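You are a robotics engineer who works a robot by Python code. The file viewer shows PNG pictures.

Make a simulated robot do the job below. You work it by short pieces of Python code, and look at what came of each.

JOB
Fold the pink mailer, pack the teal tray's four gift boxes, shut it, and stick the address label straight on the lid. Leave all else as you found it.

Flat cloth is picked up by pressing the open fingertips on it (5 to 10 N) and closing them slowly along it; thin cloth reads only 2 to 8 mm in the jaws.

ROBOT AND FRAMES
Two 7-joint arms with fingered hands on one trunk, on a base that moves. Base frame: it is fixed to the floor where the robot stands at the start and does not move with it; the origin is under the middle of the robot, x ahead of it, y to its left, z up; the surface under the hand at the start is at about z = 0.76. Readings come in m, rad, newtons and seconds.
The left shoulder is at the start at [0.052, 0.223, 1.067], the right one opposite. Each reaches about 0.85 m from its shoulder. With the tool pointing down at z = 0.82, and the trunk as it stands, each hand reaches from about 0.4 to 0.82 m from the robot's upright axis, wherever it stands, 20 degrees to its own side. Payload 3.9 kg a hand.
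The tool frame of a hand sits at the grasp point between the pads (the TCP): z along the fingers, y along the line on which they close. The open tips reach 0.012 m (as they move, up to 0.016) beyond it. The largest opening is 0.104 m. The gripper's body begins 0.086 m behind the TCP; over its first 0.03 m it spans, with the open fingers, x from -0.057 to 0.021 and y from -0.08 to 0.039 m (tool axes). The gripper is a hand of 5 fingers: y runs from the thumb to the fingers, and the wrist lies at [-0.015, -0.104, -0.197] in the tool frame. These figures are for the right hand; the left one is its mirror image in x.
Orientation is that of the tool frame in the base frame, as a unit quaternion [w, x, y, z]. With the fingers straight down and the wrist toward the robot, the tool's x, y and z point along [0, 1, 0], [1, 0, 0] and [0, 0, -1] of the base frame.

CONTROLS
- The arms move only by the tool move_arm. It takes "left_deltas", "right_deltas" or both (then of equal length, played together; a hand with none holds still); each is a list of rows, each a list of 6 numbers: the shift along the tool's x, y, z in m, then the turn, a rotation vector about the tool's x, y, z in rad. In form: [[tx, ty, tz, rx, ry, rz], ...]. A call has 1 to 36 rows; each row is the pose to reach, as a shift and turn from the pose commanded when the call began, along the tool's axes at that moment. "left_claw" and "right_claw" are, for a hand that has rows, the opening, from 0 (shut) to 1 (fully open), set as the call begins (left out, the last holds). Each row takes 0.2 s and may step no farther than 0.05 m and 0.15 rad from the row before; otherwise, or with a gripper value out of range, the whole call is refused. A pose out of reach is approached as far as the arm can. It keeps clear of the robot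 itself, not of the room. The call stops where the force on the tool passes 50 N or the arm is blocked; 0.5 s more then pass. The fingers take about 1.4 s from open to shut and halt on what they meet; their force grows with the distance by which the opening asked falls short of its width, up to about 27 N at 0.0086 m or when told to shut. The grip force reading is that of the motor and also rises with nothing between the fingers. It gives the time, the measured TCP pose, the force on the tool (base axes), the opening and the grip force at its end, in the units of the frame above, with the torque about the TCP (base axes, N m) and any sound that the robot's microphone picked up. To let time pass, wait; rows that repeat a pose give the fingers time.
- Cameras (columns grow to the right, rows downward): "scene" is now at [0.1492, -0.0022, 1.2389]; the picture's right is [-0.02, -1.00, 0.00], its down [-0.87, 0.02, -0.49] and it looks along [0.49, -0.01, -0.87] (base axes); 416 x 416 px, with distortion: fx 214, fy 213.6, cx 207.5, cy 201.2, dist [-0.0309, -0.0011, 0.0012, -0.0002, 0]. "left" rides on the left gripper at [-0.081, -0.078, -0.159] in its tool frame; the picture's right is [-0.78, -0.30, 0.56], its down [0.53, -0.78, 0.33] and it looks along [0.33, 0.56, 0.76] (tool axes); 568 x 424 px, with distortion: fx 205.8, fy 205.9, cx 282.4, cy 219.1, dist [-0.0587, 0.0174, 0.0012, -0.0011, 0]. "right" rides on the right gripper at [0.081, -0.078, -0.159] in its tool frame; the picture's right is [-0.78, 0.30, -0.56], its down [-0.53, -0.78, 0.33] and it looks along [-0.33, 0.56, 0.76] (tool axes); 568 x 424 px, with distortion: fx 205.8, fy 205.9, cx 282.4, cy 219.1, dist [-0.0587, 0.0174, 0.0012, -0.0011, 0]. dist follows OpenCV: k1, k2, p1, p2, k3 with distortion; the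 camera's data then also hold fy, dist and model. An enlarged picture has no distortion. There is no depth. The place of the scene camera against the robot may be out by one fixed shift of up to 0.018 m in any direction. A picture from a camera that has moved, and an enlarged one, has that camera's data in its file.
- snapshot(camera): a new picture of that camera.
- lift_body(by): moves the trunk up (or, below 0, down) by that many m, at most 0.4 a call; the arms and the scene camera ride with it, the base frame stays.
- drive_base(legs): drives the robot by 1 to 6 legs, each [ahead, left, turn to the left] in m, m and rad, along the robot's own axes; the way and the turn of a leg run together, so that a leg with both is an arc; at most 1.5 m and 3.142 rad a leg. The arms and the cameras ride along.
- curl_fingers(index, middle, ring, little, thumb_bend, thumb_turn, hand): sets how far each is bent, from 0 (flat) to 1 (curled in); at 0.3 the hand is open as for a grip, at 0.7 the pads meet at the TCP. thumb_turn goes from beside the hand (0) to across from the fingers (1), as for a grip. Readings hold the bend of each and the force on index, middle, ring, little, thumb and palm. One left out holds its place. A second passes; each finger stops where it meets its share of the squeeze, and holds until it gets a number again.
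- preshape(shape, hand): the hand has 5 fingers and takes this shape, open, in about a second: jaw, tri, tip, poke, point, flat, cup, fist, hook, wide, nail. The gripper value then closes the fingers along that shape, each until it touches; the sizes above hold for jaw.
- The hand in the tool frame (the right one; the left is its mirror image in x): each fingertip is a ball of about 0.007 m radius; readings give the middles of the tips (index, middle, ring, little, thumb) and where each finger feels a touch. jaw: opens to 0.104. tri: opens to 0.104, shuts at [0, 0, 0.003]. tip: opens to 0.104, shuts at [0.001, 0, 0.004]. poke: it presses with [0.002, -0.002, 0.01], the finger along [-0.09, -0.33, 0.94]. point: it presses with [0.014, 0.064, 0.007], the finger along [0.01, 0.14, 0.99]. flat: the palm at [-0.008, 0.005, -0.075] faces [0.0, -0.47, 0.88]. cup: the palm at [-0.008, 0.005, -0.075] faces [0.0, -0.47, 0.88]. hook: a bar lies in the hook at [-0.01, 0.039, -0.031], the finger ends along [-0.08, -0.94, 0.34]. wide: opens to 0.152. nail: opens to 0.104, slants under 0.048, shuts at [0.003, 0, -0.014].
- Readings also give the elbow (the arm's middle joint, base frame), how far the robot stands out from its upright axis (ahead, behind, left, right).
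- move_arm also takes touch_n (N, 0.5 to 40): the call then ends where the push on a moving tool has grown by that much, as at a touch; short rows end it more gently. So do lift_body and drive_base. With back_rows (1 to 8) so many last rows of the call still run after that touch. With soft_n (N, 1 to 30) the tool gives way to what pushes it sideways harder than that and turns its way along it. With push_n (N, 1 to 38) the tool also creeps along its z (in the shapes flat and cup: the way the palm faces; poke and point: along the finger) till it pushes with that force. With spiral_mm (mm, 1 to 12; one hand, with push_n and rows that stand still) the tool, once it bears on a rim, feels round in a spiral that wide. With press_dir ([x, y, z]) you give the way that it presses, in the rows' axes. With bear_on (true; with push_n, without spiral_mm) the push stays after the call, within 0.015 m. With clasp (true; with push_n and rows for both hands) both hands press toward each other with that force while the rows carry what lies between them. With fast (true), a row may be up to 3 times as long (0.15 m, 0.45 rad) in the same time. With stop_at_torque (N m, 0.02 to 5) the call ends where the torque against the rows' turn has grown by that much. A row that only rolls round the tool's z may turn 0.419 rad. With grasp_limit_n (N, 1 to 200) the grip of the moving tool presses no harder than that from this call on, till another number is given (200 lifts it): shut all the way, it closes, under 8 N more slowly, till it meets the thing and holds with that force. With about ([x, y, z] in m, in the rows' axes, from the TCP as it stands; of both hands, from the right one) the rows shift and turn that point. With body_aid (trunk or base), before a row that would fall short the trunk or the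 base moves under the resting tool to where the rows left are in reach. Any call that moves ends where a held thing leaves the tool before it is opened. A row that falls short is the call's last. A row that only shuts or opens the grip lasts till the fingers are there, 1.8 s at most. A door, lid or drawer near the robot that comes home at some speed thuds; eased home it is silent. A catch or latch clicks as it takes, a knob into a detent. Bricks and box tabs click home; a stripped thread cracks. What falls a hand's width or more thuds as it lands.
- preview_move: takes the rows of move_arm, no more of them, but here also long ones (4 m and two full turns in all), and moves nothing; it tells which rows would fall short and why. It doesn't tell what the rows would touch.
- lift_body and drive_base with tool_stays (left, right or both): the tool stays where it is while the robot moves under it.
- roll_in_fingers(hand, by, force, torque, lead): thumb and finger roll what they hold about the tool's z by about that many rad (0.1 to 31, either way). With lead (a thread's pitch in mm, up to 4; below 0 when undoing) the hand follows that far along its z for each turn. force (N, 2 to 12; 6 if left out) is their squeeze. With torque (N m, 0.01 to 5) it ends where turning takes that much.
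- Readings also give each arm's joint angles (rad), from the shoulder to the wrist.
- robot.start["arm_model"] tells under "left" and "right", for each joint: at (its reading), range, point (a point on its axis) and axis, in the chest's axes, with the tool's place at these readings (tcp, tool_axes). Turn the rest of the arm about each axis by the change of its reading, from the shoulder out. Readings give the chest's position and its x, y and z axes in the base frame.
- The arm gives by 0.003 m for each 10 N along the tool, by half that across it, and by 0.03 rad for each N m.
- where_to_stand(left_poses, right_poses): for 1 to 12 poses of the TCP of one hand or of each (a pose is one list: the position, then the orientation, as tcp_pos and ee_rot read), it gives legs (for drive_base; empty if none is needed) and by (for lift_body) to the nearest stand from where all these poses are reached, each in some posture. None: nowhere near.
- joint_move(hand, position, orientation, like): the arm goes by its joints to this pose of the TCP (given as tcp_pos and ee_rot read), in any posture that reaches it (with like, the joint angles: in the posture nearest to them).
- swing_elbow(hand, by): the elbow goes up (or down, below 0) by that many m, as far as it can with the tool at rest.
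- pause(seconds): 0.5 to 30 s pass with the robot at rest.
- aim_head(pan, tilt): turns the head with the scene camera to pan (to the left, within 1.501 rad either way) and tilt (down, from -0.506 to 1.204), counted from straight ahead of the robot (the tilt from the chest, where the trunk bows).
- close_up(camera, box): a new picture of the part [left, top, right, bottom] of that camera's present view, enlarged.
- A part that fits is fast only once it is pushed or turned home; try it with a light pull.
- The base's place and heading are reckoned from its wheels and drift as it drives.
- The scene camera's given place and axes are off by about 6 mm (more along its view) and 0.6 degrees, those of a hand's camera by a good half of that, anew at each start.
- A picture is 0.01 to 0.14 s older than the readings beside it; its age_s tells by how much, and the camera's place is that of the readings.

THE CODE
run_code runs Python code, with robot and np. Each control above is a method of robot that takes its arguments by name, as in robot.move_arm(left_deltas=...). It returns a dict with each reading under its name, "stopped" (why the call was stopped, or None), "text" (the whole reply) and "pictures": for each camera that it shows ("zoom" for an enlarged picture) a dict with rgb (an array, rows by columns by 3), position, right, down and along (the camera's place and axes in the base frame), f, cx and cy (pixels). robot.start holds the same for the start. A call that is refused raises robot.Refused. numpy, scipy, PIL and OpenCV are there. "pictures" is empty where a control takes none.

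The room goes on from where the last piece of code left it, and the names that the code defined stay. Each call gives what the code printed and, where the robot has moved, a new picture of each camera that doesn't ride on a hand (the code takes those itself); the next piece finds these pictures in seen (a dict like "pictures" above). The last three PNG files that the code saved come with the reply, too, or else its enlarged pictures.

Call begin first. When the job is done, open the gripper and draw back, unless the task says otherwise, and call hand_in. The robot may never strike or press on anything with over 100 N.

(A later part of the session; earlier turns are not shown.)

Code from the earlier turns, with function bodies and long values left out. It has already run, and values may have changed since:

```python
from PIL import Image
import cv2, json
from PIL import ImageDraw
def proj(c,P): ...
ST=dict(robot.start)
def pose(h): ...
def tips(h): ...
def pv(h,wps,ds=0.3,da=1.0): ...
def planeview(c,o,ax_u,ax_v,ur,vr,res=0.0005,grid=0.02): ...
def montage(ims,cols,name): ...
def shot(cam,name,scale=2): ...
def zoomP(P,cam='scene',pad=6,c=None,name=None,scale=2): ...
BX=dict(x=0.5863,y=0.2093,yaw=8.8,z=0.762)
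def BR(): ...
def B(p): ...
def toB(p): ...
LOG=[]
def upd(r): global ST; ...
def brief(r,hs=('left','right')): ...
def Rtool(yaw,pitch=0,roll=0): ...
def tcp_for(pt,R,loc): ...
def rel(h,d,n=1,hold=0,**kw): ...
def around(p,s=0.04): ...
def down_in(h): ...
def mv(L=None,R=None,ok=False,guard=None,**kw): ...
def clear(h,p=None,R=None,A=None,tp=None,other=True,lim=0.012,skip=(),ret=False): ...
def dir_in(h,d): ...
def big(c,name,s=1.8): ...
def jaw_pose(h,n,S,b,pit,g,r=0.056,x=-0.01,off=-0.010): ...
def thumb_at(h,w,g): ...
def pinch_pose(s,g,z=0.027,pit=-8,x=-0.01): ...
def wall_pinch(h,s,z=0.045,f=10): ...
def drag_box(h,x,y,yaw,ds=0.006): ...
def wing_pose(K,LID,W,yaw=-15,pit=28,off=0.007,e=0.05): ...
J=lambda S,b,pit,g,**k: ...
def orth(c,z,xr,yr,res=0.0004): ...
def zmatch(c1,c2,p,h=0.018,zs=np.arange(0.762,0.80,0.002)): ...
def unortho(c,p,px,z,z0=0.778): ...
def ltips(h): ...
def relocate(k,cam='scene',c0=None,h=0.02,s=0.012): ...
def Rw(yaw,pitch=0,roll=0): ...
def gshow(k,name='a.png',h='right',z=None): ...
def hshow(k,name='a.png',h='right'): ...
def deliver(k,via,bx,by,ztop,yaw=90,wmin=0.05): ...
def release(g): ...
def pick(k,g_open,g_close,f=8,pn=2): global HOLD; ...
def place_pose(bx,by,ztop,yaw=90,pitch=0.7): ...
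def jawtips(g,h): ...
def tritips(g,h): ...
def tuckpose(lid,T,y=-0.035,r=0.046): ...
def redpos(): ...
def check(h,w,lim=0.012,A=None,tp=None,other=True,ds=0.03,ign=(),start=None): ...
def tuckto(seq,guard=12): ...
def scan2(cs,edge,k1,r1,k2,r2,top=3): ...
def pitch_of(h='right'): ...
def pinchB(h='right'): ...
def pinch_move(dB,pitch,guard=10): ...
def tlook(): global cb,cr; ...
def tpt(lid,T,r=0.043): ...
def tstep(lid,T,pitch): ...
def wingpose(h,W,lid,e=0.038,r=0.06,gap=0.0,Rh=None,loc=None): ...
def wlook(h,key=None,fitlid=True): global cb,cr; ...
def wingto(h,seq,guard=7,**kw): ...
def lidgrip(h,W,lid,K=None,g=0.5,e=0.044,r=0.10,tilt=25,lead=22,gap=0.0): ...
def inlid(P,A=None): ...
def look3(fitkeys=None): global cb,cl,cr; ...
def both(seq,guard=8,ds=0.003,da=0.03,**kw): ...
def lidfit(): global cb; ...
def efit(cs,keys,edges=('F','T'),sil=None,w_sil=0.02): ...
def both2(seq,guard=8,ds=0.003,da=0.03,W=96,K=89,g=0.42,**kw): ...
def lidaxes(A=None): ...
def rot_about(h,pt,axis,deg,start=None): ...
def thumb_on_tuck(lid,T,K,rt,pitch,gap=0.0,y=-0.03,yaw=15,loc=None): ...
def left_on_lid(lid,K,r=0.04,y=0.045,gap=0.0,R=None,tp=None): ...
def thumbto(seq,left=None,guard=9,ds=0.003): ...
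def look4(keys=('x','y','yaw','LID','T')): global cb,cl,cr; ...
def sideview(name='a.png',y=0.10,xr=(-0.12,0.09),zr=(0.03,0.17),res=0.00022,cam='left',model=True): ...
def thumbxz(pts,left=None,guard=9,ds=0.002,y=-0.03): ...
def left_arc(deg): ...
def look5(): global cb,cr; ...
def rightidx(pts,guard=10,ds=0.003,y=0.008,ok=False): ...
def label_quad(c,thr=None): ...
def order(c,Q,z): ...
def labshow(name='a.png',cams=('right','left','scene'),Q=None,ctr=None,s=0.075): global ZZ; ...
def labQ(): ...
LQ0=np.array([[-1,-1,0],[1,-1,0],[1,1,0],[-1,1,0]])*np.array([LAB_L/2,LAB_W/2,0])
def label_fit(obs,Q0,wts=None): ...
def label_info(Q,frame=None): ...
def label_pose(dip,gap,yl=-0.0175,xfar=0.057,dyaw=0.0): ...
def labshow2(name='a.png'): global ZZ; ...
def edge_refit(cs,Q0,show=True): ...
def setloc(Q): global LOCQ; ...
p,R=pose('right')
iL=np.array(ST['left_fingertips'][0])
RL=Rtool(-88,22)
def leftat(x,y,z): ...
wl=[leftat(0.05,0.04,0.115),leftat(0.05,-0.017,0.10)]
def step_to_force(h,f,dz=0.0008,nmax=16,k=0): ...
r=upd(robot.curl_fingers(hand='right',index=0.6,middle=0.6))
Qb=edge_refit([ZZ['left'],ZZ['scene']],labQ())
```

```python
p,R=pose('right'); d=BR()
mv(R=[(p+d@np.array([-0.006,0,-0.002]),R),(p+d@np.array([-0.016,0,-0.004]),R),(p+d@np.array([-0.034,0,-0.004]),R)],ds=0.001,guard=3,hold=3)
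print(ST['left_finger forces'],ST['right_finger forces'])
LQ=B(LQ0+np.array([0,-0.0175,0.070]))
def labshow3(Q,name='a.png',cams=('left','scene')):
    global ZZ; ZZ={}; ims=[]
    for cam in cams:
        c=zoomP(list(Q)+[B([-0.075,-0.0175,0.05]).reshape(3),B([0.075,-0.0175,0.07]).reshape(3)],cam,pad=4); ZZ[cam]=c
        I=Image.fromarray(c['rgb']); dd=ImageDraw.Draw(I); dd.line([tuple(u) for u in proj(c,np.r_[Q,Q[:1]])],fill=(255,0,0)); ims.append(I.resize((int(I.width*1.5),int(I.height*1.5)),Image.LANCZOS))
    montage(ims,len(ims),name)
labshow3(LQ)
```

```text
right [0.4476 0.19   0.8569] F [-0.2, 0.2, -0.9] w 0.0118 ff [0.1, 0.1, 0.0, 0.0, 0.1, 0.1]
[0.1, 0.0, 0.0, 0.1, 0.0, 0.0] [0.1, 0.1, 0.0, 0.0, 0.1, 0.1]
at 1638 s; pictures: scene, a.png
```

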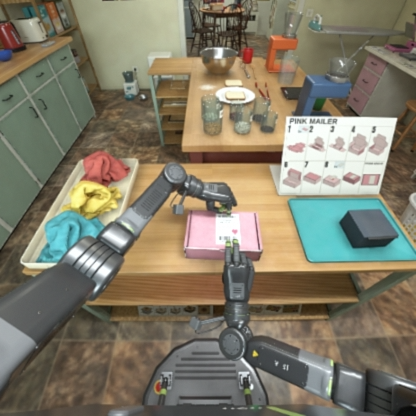

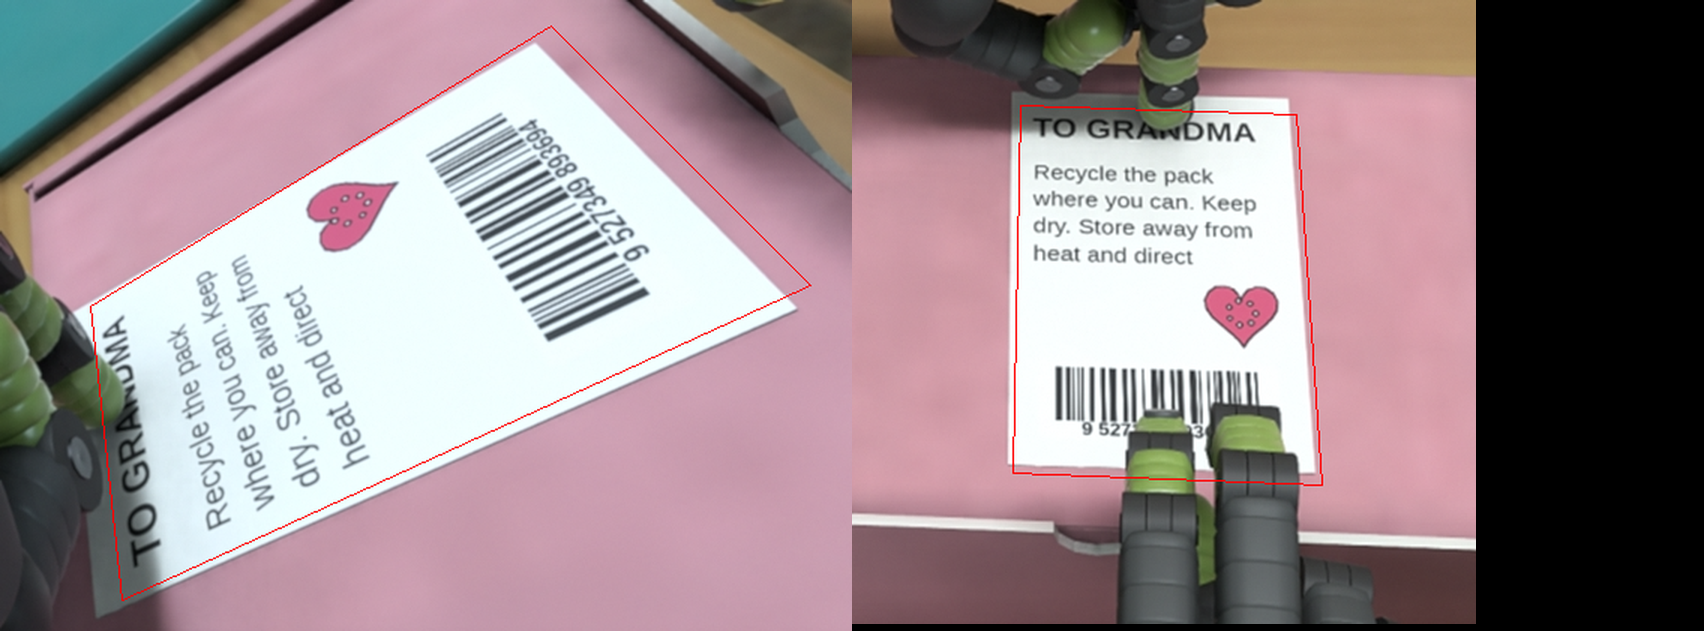

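```python
p,R=pose('right'); mv(R=[(p+[-0.01,-0.01,0.02],R),(p+[0.0,-0.10,0.05],Rtool(10,60))],ds=0.01,da=0.05,guard=4)
LQ=B(LQ0+np.array([0.004,-0.0155,0.0705])); labshow3(LQ)
LQ=edge_refit([ZZ['left'],ZZ['scene']],LQ); label_info(LQ,'B'); labshow3(LQ)
def topview(name='b.png'):
    cb=zoomP(around(B([0,0.0,0.05]).reshape(3),0.125))
    o=planeview(cb,B([0,0,0.07]).reshape(3),BR()@np.array([0,-1.,0]),BR()@np.array([-1.,0,0]),(-0.13,0.13),(-0.09,0.10),res=0.00025); o.save(name); return cb
cb=topview()
```

```text
right [0.4454 0.09   0.9083] F [-0.6, 0.4, 0.7] w 0.0118 ff [0.0, 0.0, 0.0, 0.1, 0.1, 0.0]
n 148 median res mm 0.19
centre [ 0.0038 -0.0153  0.0697] yaw 0.6 yaw(short) 0.5 dip -1.5 roll(left up) -0.8
[[-0.0529, -0.0539, 0.0688], [0.0613, -0.0528, 0.0717], [0.0606, 0.0233, 0.0706], [-0.0536, 0.0222, 0.0677]]
at 1643 s; pictures: scene, a.png, b.png
```

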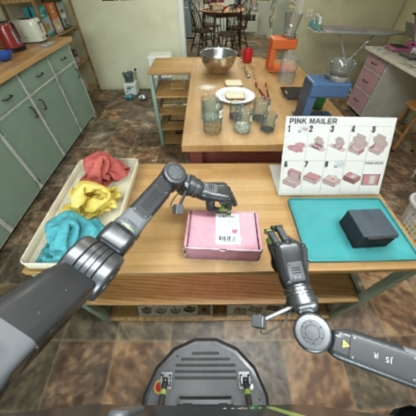

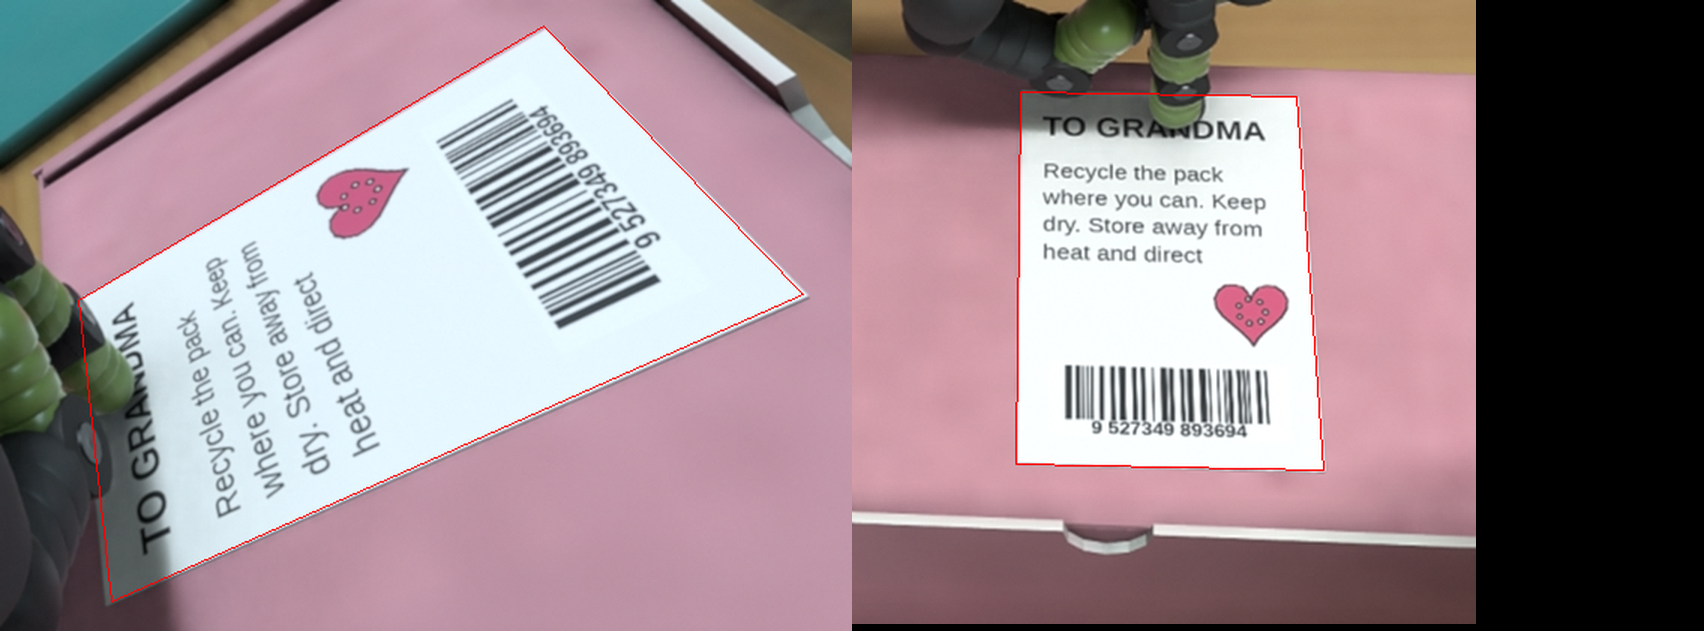

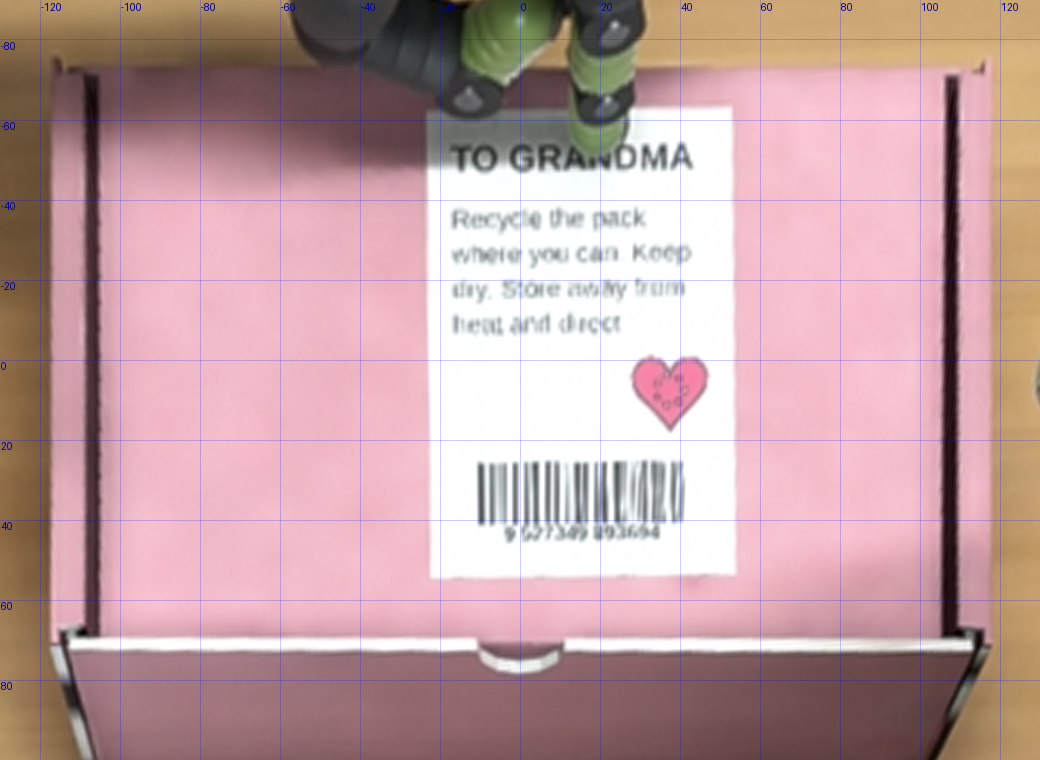

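```python
def lidz(x): return 0.0697+(x-0.004)*0.026
def dab(x,y,f=7,n=7):
    z=lidz(x)+0.0075
    p,R=pose('left'); up=leftat(x,y,z+0.007)
    mv(L=[(np.r_[p[:2],max(p[2],up[0][2])],RL),up],ds=0.008,hold=1,quiet=True)
    mv(L=[leftat(x,y,z-0.004)],ds=0.0015,touch_n=1.5,ok=True,quiet=True)
    r=upd(robot.move_arm(left_deltas=[[0]*6]*n,push_n=f,press_dir=down_in('left')))
    print('(%.3f,%.3f)'%(x,y),'F',ST['left_wrist_force'],'ff',ST['left_finger forces'][0],'tip',np.round(toB(tips('left')[0]),4),r['stopped'] or '')
    p,R=pose('left'); mv(L=[(p+[0,0,0.011],RL)],ds=0.005,quiet=True)
rel('left',[0,0,0.004],n=2)
dab(0.004,-0.0155,f=8,n=12)
labshow3(LQ); Q=edge_refit([ZZ['left'],ZZ['scene']],LQ); label_info(Q,'B'); print(LOG[-2][-400:])
```

```text
(0.004,-0.015) F [0.0, -0.5, 8.9] ff 8.7 tip [ 0.0036 -0.0155  0.0765] 
n 108 median res mm 0.15
centre [ 0.0044 -0.0154  0.0711] yaw 0.8 yaw(short) 0.8 dip -3.2 roll(left up) -0.1
[[-0.0521, -0.0543, 0.068], [0.062, -0.0526, 0.0744], [0.0608, 0.0235, 0.0742], [-0.0532, 0.0218, 0.0679]]
.955]
right_elbow: [0.0947, -0.2076, 1.0133]
left joints allow a turn about the tool's z of: [0.873, -1.571]
trunk travel left (down, up): [-0.338, 0.053]
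robot x, y, heading: [0.0584, 0.2616, -0.003]
stands out: [0.545, 0.344, 0.32, 0.548]
chest position: [0.0304, 0.2636, 1.2236]
chest axes: [[0.9999, -0.0006, -0.0112], [0.0006, 1.0, 0.0012], [0.0112, -0.0012, 0.9999]]
head pan, tilt: [0.0, 0.85]
at 1652 s; pictures: scene, a.png
```

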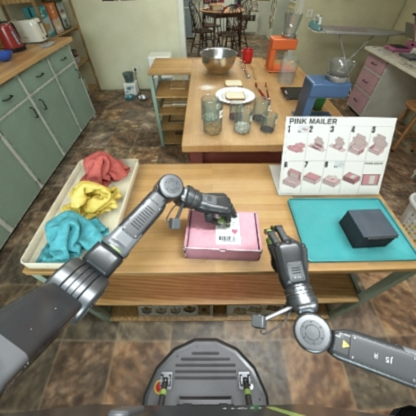

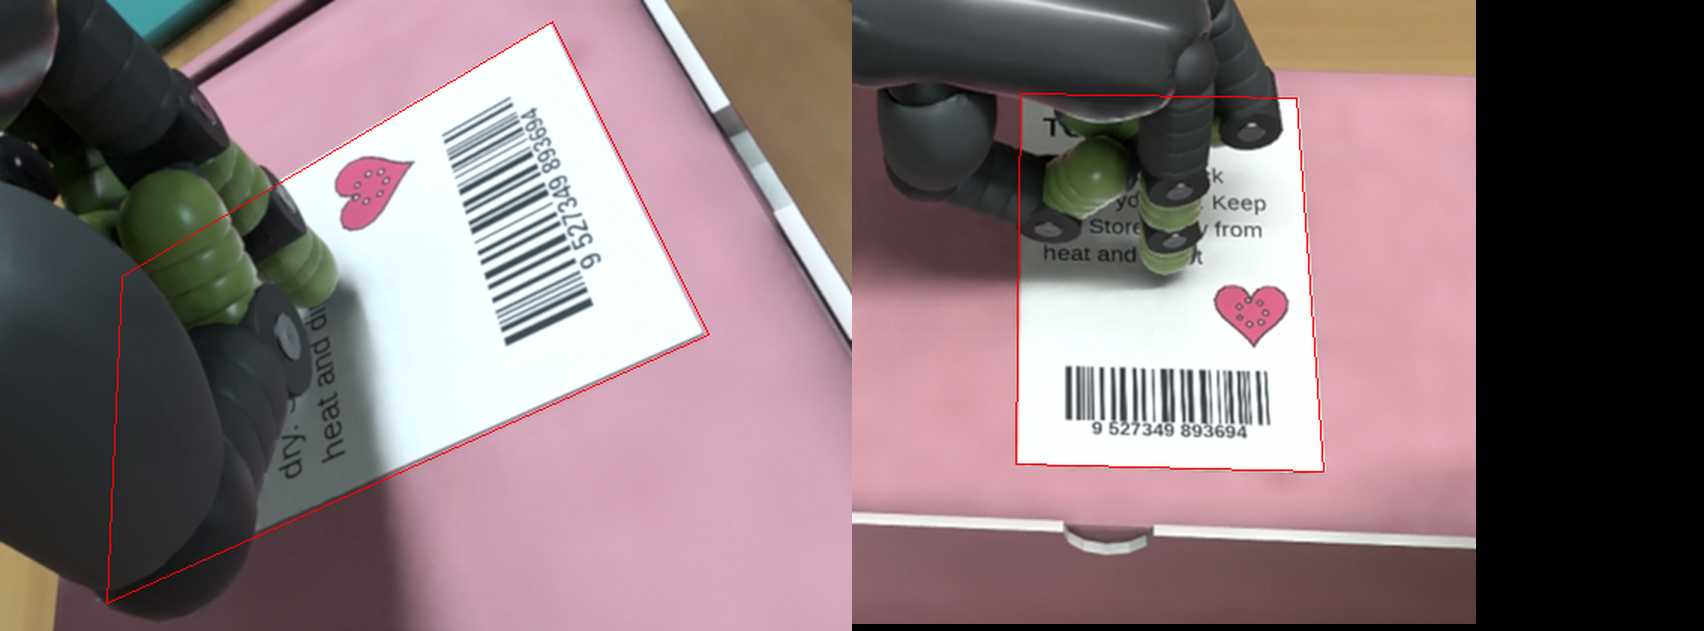

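```python
p,R=pose('right'); w=[(np.array([0.47,-0.03,0.95]),Rtool(15,50))]
check('right',w,lim=0.03); mv(R=w,ds=0.015,da=0.06,guard=5)
pts=[]
for i,a in enumerate(np.linspace(0.048,-0.048,5)):
    row=[(0.004+a,-0.0153+b) for b in np.linspace(-0.029,0.029,4)]; pts+=row if i%2==0 else row[::-1]
for q in (pts[0],pts[3],pts[-1],pts[-4]): clear('left',*leftat(*q,lidz(q[0])+0.0075),lim=0.02)
for q in pts[:12]: dab(*q)
```

```text
right reach 0.322-0.335 {}
  right [ 0.4705 -0.031   0.9504] F [0.0, 0.9, -0.3] w 0.0118 ff [0.0, 0.0, 0.0, 0.0, 0.0, 0.0]
left reach 0.600 [(-1, 'LID', 'tip0'), (15, 'K', 'tip0')]
left reach 0.590 [(-1, 'LID', 'tip0'), (15, 'K', 'tip0')]
left reach 0.506 [(-1, 'LID', 'tip0')]
left reach 0.518 [(-1, 'LID', 'tip0')]
(0.052,-0.044) F [-2.1, 2.4, 8.0] ff 7.5 tip [ 0.0511 -0.041   0.0782] 
(0.052,-0.025) F [-1.1, 0.7, 5.6] ff 6.6 tip [ 0.0533 -0.0248  0.0773] 
(0.052,-0.006) F [0.0, 0.0, 5.3] ff 5.6 tip [ 0.0525 -0.0066  0.0774] 
(0.052,0.014) F [-2.1, 1.3, 6.9] ff 6.9 tip [0.052  0.0137 0.0776] 
(0.028,0.014) F [-2.3, 1.2, 7.4] ff 6.6 tip [0.03   0.0148 0.0759] 
(0.028,-0.006) F [-1.3, 0.1, 6.0] ff 6.6 tip [ 0.0287 -0.0052  0.0768] 
(0.028,-0.025) F [0.1, 1.3, 7.9] ff 7.8 tip [ 0.0275 -0.025   0.0769] 
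(0.028,-0.044) F [-0.7, 1.5, 5.8] ff 6.8 tip [ 0.0299 -0.0426  0.0771] 
(0.004,-0.044) F [-1.1, 3.2, 5.9] ff 7.0 tip [ 0.0036 -0.0426  0.0757] 
(0.004,-0.025) F [-1.6, 2.5, 6.7] ff 6.8 tip [ 0.0065 -0.0239  0.0753] 
(0.004,-0.006) F [-1.3, 2.6, 8.6] ff 7.7 tip [ 0.0046 -0.0065  0.0765] 
(0.004,0.014) F [-2.2, 1.7, 7.8] ff 7.6 tip [0.0048 0.0159 0.0772]
at 1729 s; pictures: scene
```

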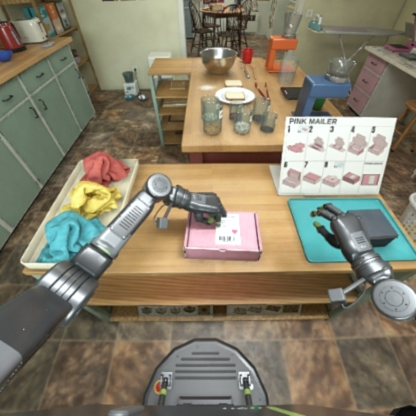

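```python
for q in pts[12:]: dab(*q)
mv(L=[leftat(0.0,0.02,0.11),leftat(0.03,0.12,0.13)],ds=0.012,guard=4,hold=2)
cb=zoomP(around(B([0,-0.02,0.05]).reshape(3),0.13)); print(dict(BX))
labshow3(LQ); Q=edge_refit([ZZ['left'],ZZ['scene']],LQ); label_info(Q,'B'); cb=topview()
```

```text
(-0.020,0.014) F [-0.8, -1.0, 5.2] ff 6.2 tip [-0.0187  0.0141  0.0765] 
(-0.020,-0.006) F [-1.1, 0.4, 8.6] ff 8.0 tip [-0.02   -0.0044  0.0761] 
(-0.020,-0.025) F [-0.5, -0.5, 6.0] ff 5.8 tip [-0.0194 -0.0224  0.0744] 
(-0.020,-0.044) F [-0.2, 1.8, 6.2] ff 6.6 tip [-0.0201 -0.0433  0.0774] 
(-0.044,-0.044) F [1.3, 0.4, 8.0] ff 7.4 tip [-0.0442 -0.0429  0.0727] 
(-0.044,-0.025) F [-0.6, -0.2, 7.8] ff 7.9 tip [-0.0441 -0.0261  0.0743] 
(-0.044,-0.006) F [-0.4, -1.5, 7.9] ff 7.6 tip [-0.0448 -0.0075  0.0763] 
(-0.044,0.014) F [-0.5, 1.1, 5.2] ff 5.2 tip [-0.0453  0.0125  0.074 ] 
  left [0.5666 0.3232 0.8937] F [-0.4, 0.2, -0.2] w 0.0 ff [0.0, 0.1, 0.0, 0.0, 0.1, 0.0]
{'x': 0.529, 'y': 0.2034316163279489, 'yaw': -2.7808845993289077, 'z': 0.762}
n 172 median res mm 0.28
centre [ 0.0038 -0.0156  0.0693] yaw 0.3 yaw(short) 0.3 dip -1.3 roll(left up) -0.2
[[-0.0531, -0.054, 0.0682], [0.0611, -0.0533, 0.0708], [0.0607, 0.0228, 0.0705], [-0.0536, 0.0221, 0.0679]]
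at 1786 s; pictures: scene, a.png, b.png
```

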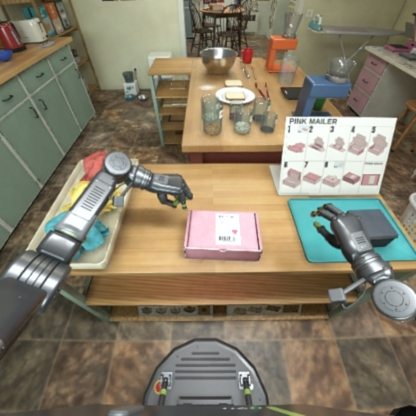

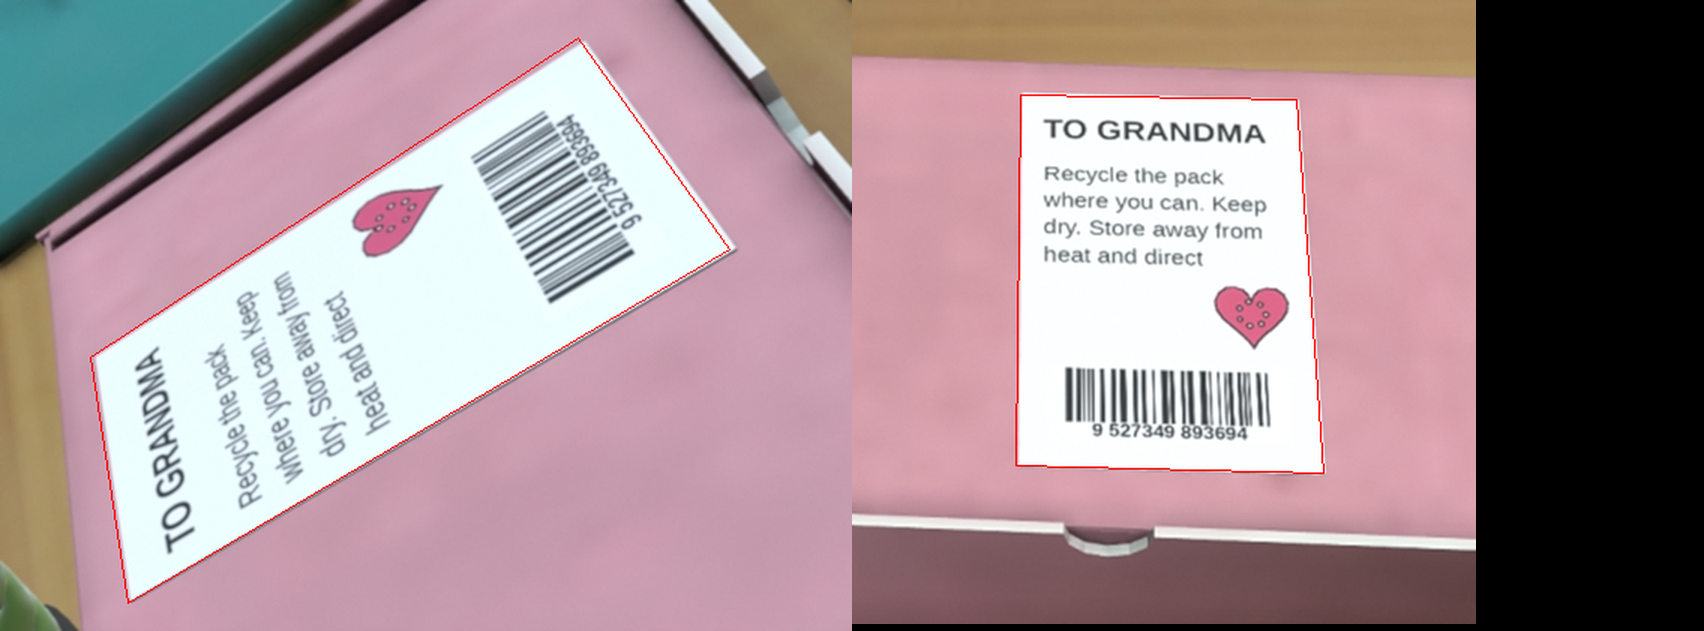

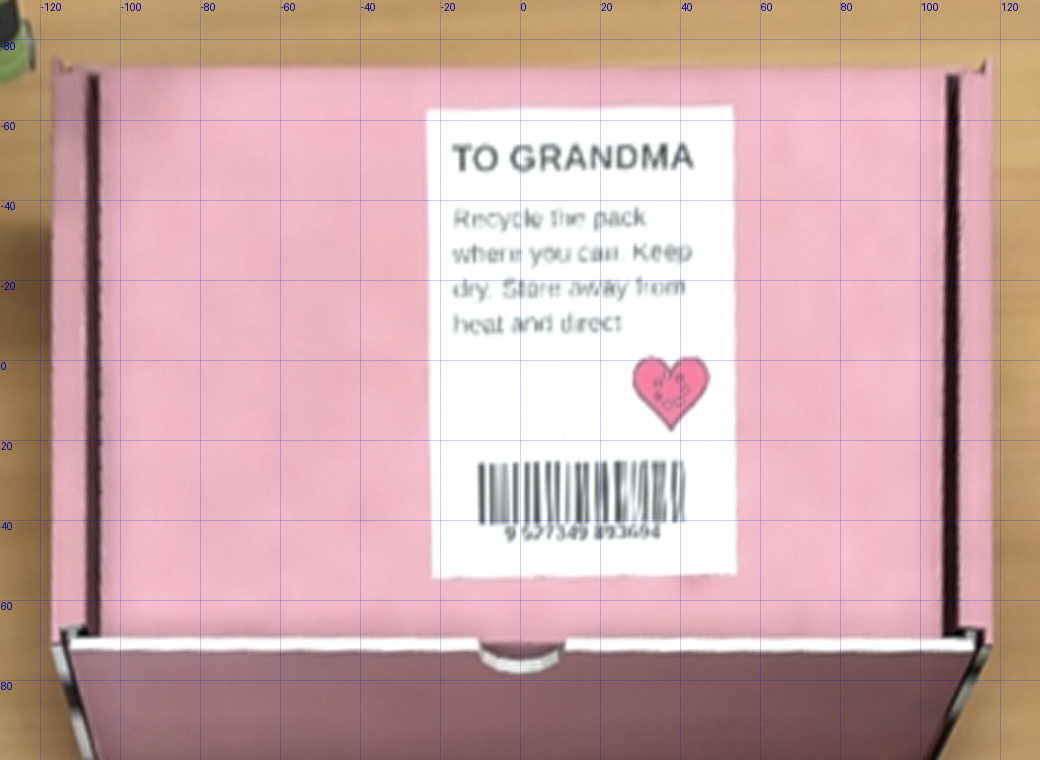

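```python
def tv():
    cb=zoomP(around(B([0,0.0,0.05]).reshape(3),0.125))
    return np.array(planeview(cb,B([0,0,0.07]).reshape(3),BR()@np.array([0,-1.,0]),BR()@np.array([-1.,0,0]),(-0.13,0.13),(-0.09,0.10),res=0.00025,grid=0)).astype(np.float32)[...,1]
def shift(a,b,box,s=30):
    x0,y0,x1,y1=box; m=cv2.matchTemplate(b[y0-s:y1+s,x0-s:x1+s],a[y0:y1,x0:x1],cv2.TM_CCOEFF_NORMED); i,j=np.unravel_index(m.argmax(),m.shape); return (round(float(m.max()),2),(i-s)*0.25,(j-s)*0.25)
v0=tv()
z=lidz(0.006)+0.0075
mv(L=[leftat(0.006,0.02,0.11),leftat(0.006,-0.0155,z+0.007)],ds=0.012,hold=1,quiet=True)
mv(L=[leftat(0.006,-0.0155,z-0.004)],ds=0.0015,touch_n=1.5,ok=True,quiet=True)
upd(robot.move_arm(left_deltas=[[0]*6]*6,push_n=4,press_dir=down_in('left')))
d=np.array(dir_in('left',BR()@np.array([-1.,0,0])))
r=upd(robot.move_arm(left_deltas=[list(d*0.0006*i)+[0,0,0] for i in range(1,9)]+[list(d*0.0048)+[0,0,0]]*3,push_n=4,press_dir=down_in('left'))); print(ST['left_mean force'],ST['left_finger forces'],toB(tips('left')[0]))
p,R=pose('left'); mv(L=[(p+[0,0,0.012],RL)],ds=0.004,quiet=True)
mv(L=[leftat(0.0,0.02,0.11),leftat(0.03,0.12,0.13)],ds=0.012,guard=4,hold=2)
v1=tv(); print('label',shift(v0,v1,(440,330,730,560)),'notch',shift(v0,v1,(450,610,600,700)))
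cb=topview()
```

```text
[1.1, -1.14, 3.65] [4.1, 0.0, 0.0, 0.1, 0.0, 0.0] [ 0.0031 -0.0143  0.0753]
  left [0.5669 0.3234 0.8946] F [0.8, 0.2, -0.5] w 0.0 ff [0.0, 0.0, 0.1, 0.0, 0.1, 0.0]
label (0.99, np.float64(0.0), np.float64(0.0)) notch (1.0, np.float64(0.0), np.float64(0.0))
at 1803 s; pictures: scene, b.png
```

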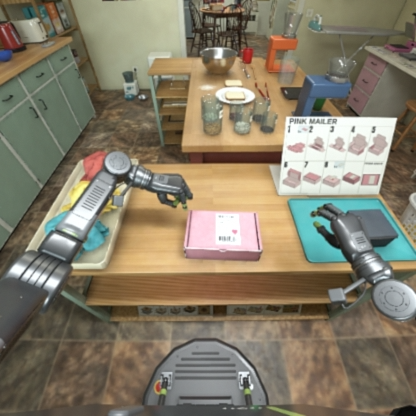

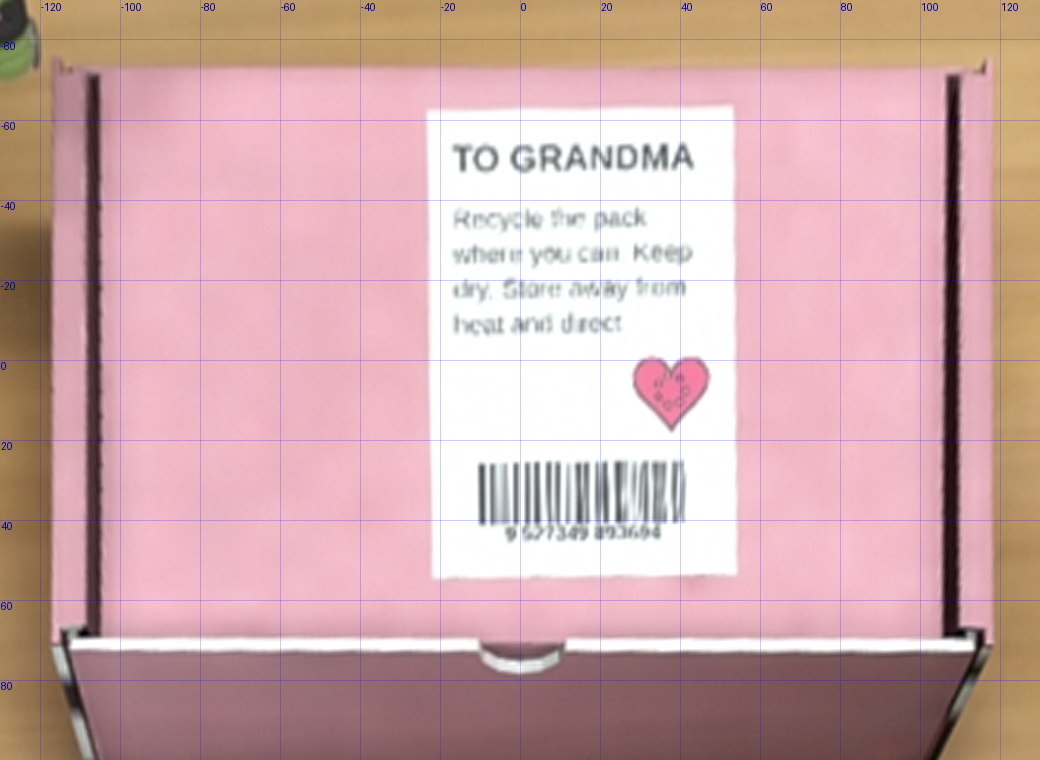

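```python
def stroke(x,y,dB,f=4,step=0.0015):
    z=lidz(x)+0.0075; p,R=pose('left')
    mv(L=[(np.r_[p[:2],max(p[2],0.862)],RL),leftat(x,y,0.10),leftat(x,y,z+0.007)],ds=0.012,hold=1,quiet=True)
    mv(L=[leftat(x,y,z-0.004)],ds=0.0015,touch_n=1.5,ok=True,quiet=True)
    upd(robot.move_arm(left_deltas=[[0]*6]*5,push_n=f,press_dir=down_in('left'))); a=toB(tips('left')[0])
    L=np.linalg.norm(dB); n=min(int(np.ceil(L/step)),33); d=np.array(dir_in('left',BR()@np.array(dB)/L))
    r=upd(robot.move_arm(left_deltas=[list(d*L*i/n)+[0,0,0] for i in range(1,n+1)]+[list(d*L)+[0,0,0]]*3,push_n=f,press_dir=down_in('left'))); print(r['stopped'],ST['left_mean force'],np.round(a,4),np.round(toB(tips('left')[0]),4))
    p,R=pose('left'); mv(L=[(p+[0,0,0.012],RL)],ds=0.004,quiet=True)
def away(): mv(L=[leftat(0.0,0.02,0.11),leftat(0.03,0.12,0.13)],ds=0.012,guard=4,hold=2,quiet=True)
stroke(0.004,-0.010,[0,-0.012,0]); away()
v1=tv(); print('label',shift(v0,v1,(440,330,730,560),60),'notch',shift(v0,v1,(450,610,600,690),60))
```

```text
None [1.11, -0.32, 4.08] [ 0.0036 -0.011   0.077 ] [ 0.0036 -0.0154  0.0765]
label (0.99, np.float64(0.0), np.float64(0.0)) notch (1.0, np.float64(0.0), np.float64(0.0))
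at 1820 s; pictures: scene, 1963_zoom.png
```

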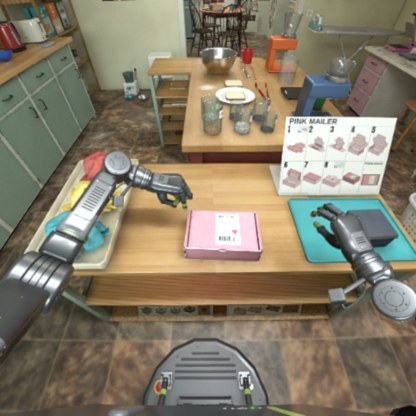

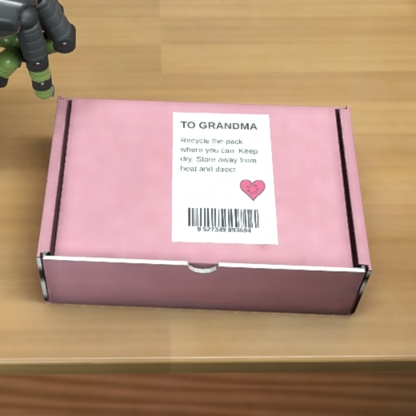

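```python
stroke(-0.015,-0.0155,[0.03,0,0]); away()
v1=tv(); print('label',shift(v0,v1,(440,330,730,560),60),'notch',shift(v0,v1,(450,610,600,690),60))
```

```text
None [-0.82, 0.47, 4.16] [-0.0161 -0.0158  0.0749] [ 0.0131 -0.0095  0.0771]
label (1.0, np.float64(0.0), np.float64(0.0)) notch (1.0, np.float64(0.0), np.float64(0.0))
at 1840 s; pictures: scene, 1972_zoom.png
```

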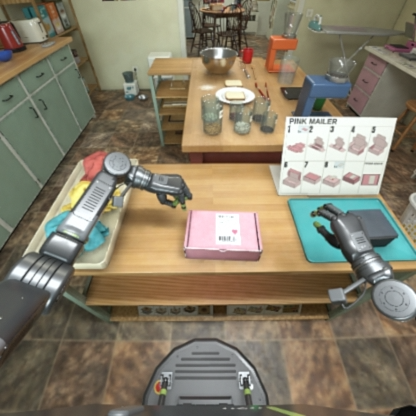

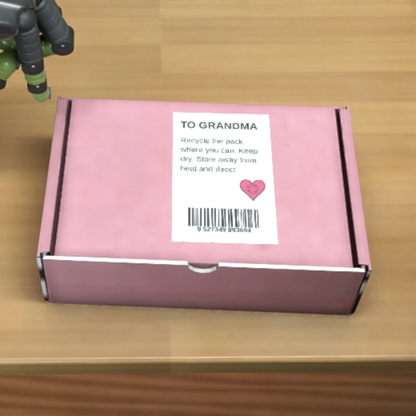

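```python
mv(L=[leftat(0.004,0.0,0.11)],ds=0.012,quiet=True)
for q in ((0.004,-0.0155),(0.036,-0.035),(0.036,0.004),(-0.028,0.004),(-0.028,-0.035)): dab(*q,f=13,n=12)
away(); v1=tv(); print('label',shift(v0,v1,(440,330,730,560),60),'notch',shift(v0,v1,(450,610,600,690),60))
upd(robot.preshape(shape='point',hand='left')); upd(robot.pause(seconds=1)); print(ltips('left'))
iP=np.array(ST['left_fingertips'][0]); RP=Rtool(-88,28)
for z in (0.12,0.078): clear('left',tcp_for(B([0.004,-0.0155,z]).reshape(3),RP,iP),RP,lim=0.03)
```

```text
(0.004,-0.015) F [0.3, -2.2, 13.1] ff 12.9 tip [ 0.0039 -0.0161  0.0762] 
(0.036,-0.035) F [-1.7, 1.6, 14.7] ff 14.1 tip [ 0.0373 -0.0367  0.0784] 
(0.036,0.004) F [-1.9, 3.0, 13.5] ff 13.0 tip [0.0366 0.0056 0.0774] 
(-0.028,0.004) F [-0.2, 0.2, 12.4] ff 12.0 tip [-0.0275  0.0018  0.0747] 
(-0.028,-0.035) F [-1.5, 2.3, 10.8] ff 11.9 tip [-0.0278 -0.0344  0.0746] 
label (0.97, np.float64(0.0), np.float64(0.0)) notch (1.0, np.float64(0.0), np.float64(0.25))
[[-0.0121, 0.0592, 0.004], [0.0101, -0.0078, -0.0578], [0.0248, -0.0111, -0.0633], [0.0367, -0.0102, -0.0667], [-0.0181, 0.0311, -0.0268]]
left reach 0.552 []
left reach 0.572 [(1, 'LID', 'tip0')]
at 1892 s; pictures: scene, 1997_zoom.png
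```

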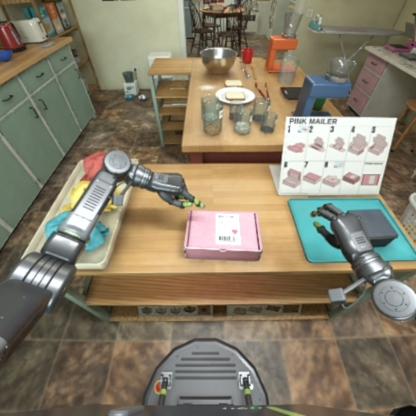

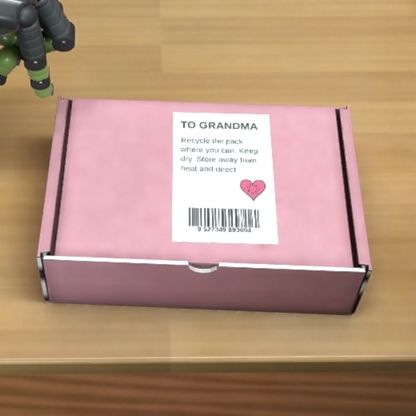

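```python
def padat(x,y,z): return tcp_for(B([x,y,z]).reshape(3),RP,np.array(ST['left_fingertips'][0])),RP
mv(L=[padat(0.0,-0.0155,0.12),padat(0.0,-0.0155,0.086)],ds=0.01,da=0.05,guard=3,hold=1)
mv(L=[padat(0.0,-0.0155,0.072)],ds=0.001,touch_n=2.5,ok=True)
r=upd(robot.pause(seconds=0.8)); print(ST['left_mean force'],ST['left_finger forces'][0],np.round(toB(tips('left')[0]),4))
for i in range(4):
    rel('left',BR()@np.array([0.002,0,0]),n=2,hold=4); print(ST['left_mean force'],ST['left_finger forces'][0],np.round(toB(tips('left')[0]),4))
p,R=pose('left'); mv(L=[(p+[0,0,0.015],RP)],ds=0.004,quiet=True); mv(L=[padat(0.03,0.13,0.13)],ds=0.012,hold=2)
v1=tv(); print('label',shift(v0,v1,(440,330,730,560),60),'notch',shift(v0,v1,(450,610,600,690),60))
```

```text
left [0.5409 0.2415 0.8233] F [0.2, 1.1, 0.2] w 0.0 ff [0.0, 0.0, 0.0, 0.0, 0.1, 0.0]
  left [0.5412 0.241  0.8107] F [0.2, 0.1, 1.1] w 0.0 ff [0.0, 0.0, 0.1, 0.0, 0.7, 0.0]
[-0.13, 0.13, 0.82] 0.0 [-0.0023 -0.017   0.0783]
[-0.41, -0.12, 1.99] 0.0 [-0.0003 -0.0158  0.0786]
[-0.9, 0.11, 2.45] 0.1 [ 0.0028 -0.0163  0.0791]
[-1.53, -0.21, 2.73] 0.1 [ 0.0032 -0.0161  0.0791]
[-1.31, 0.45, 3.09] 0.1 [ 0.0052 -0.0165  0.0794]
  left [0.5817 0.3872 0.8632] F [-0.5, -0.4, -0.3] w 0.0961 ff [0.0, 0.1, 0.0, 0.0, 0.0, 0.0]
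label (0.96, np.float64(0.0), np.float64(0.25)) notch (1.0, np.float64(0.0), np.float64(0.25))
at 1911 s; pictures: scene, 2011_zoom.png
```

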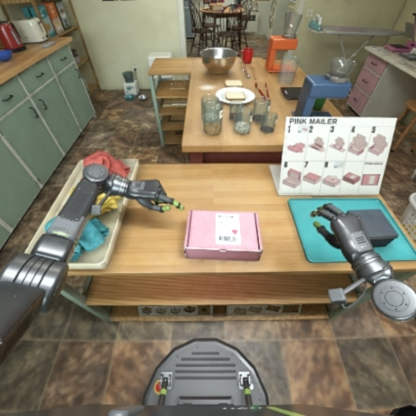

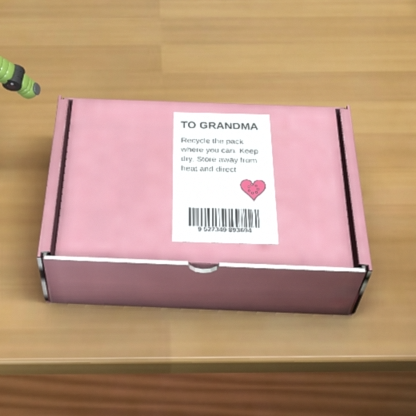

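```python
RP=Rtool(-88,14)
mv(L=[padat(0.0,0.05,0.125),padat(0.0,-0.0155,0.11),padat(0.0,-0.0155,0.085)],ds=0.01,da=0.05,guard=3,hold=1)
step_to_force('left',2.5,dz=0.001,nmax=14)
if ST['left_finger forces'][0]>1:
    for i in range(5):
        rel('left',BR()@np.array([0.002,0,0]),n=2,hold=4); print(ST['left_mean force'],ST['left_finger forces'],np.round(toB(tips('left')[0]),4))
p,R=pose('left'); mv(L=[(p+[0,0,0.015],RP)],ds=0.004,quiet=True); mv(L=[padat(0.03,0.14,0.14)],ds=0.012,hold=2)
v1=tv(); print('label',shift(v0,v1,(440,330,730,560),60),'notch',shift(v0,v1,(450,610,600,690),60))
```

```text
left [0.5415 0.2477 0.8301] F [-0.6, -1.2, 0.3] w 0.0961 ff [0.1, 0.0, 0.0, 0.0, 0.0, 0.0]
left steps 11 ff [2.7, 0.1, 0.0, 0.0, 0.0, 0.0] tip [-0.0027 -0.0169  0.0755]
[-0.76, 1.12, 3.89] [3.8, 0.0, 0.0, 0.0, 0.1, 0.0] [-0.002  -0.0178  0.0737]
[-1.9, 0.2, 3.71] [3.8, 0.0, 0.0, 0.0, 0.0, 0.0] [-0.0007 -0.0173  0.074 ]
[-2.49, 0.15, 4.26] [4.0, 0.0, 0.0, 0.1, 0.0, 0.1] [ 0.0029 -0.0184  0.0748]
[-1.94, 0.43, 4.11] [4.2, 0.1, 0.1, 0.1, 0.0, 0.1] [ 0.0043 -0.017   0.0745]
[-2.34, -0.26, 3.89] [3.9, 0.1, 0.1, 0.1, 0.0, 0.0] [ 0.0065 -0.0189  0.0745]
  left [0.58   0.4003 0.887 ] F [0.1, 1.1, 0.4] w 0.0961 ff [0.0, 0.1, 0.1, 0.1, 0.0, 0.1]
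label (0.96, np.float64(-0.25), np.float64(0.25)) notch (0.99, np.float64(0.0), np.float64(0.25))
at 1938 s; pictures: scene, 2033_zoom.png
```

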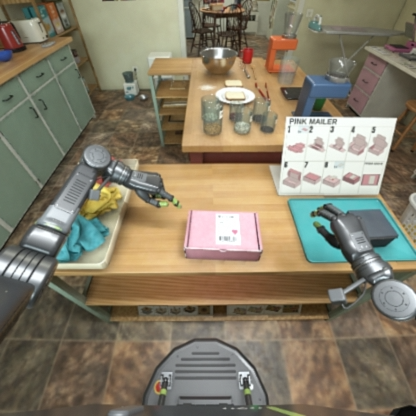

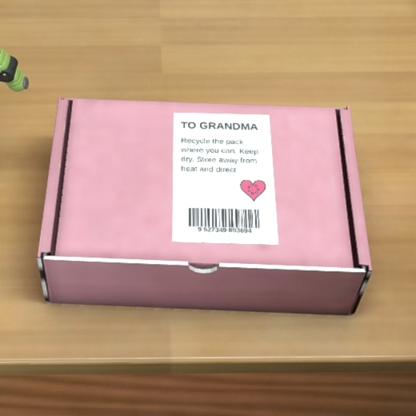

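```python
p,R=pose('left'); wl=[(p+[-0.02,0.02,0.07],R),(np.array([0.47,0.50,1.02]),Rtool(-40,10))]
wr=[(np.array([0.46,-0.08,1.02]),Rtool(20,35))]
check('left',wl,lim=0.03); check('right',wr,lim=0.03); pv('left',wl); pv('right',wr)
mv(L=wl,R=wr,ds=0.015,da=0.06,guard=6)
for h in ('left','right'): upd(robot.preshape(shape='jaw',hand=h))
r=upd(robot.move_arm(left_deltas=[[0]*6]*5,right_deltas=[[0]*6]*5,left_claw=1.0,right_claw=1.0))
upd(robot.pause(seconds=20)); brief(ST,['left','right'])
v1=tv(); print('label',shift(v0,v1,(440,330,730,560),60),'notch',shift(v0,v1,(450,610,600,690),60))
cb=zoomP(around(B([0,0.0,0.04]).reshape(3),0.13),name='a.png')
shot('scene','b.png'); zoomP(around(B([0,0.0,0.04]).reshape(3),0.13),'right',name='c.png')
c=zoomP([[0.45,-0.07,0.76],[0.45,-0.47,0.76],[0.73,-0.07,0.78],[0.73,-0.47,0.85]])
print([x for l in LOG for x in l.split('\n') if any(w in x for w in ('heard','leant','bump'))])
```

```text
left reach 0.334-0.545 {}
right reach 0.301-0.309 {}
left every row is in reach
right every row is in reach
  left [0.4711 0.5006 1.019 ] F [0.0, 1.0, -1.0] w 0.0961 ff [0.1, 0.1, 0.1, 0.0, 0.1, 0.0]
  right [ 0.4583 -0.0805  1.0206] F [0.7, -0.2, -0.3] w 0.0118 ff [0.1, 0.0, 0.1, 0.0, 0.1, 0.0]
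  left [0.4707 0.5002 1.0186] F [0.5, -0.1, 0.1] w 0.1038 ff [0.0, 0.1, 0.0, 0.1, 0.1, 0.0]
  right [ 0.4582 -0.0804  1.0206] F [-0.3, -0.1, -0.2] w 0.0983 ff [0.1, 0.0, 0.0, 0.1, 0.0, 0.0]
label (0.99, np.float64(-0.25), np.float64(0.25)) notch (0.99, np.float64(0.0), np.float64(0.25))
['heard: click, click', 'heard: click, click', 'heard: click, click, click, click']
at 1971 s; pictures: scene, a.png, b.png, c.png
```

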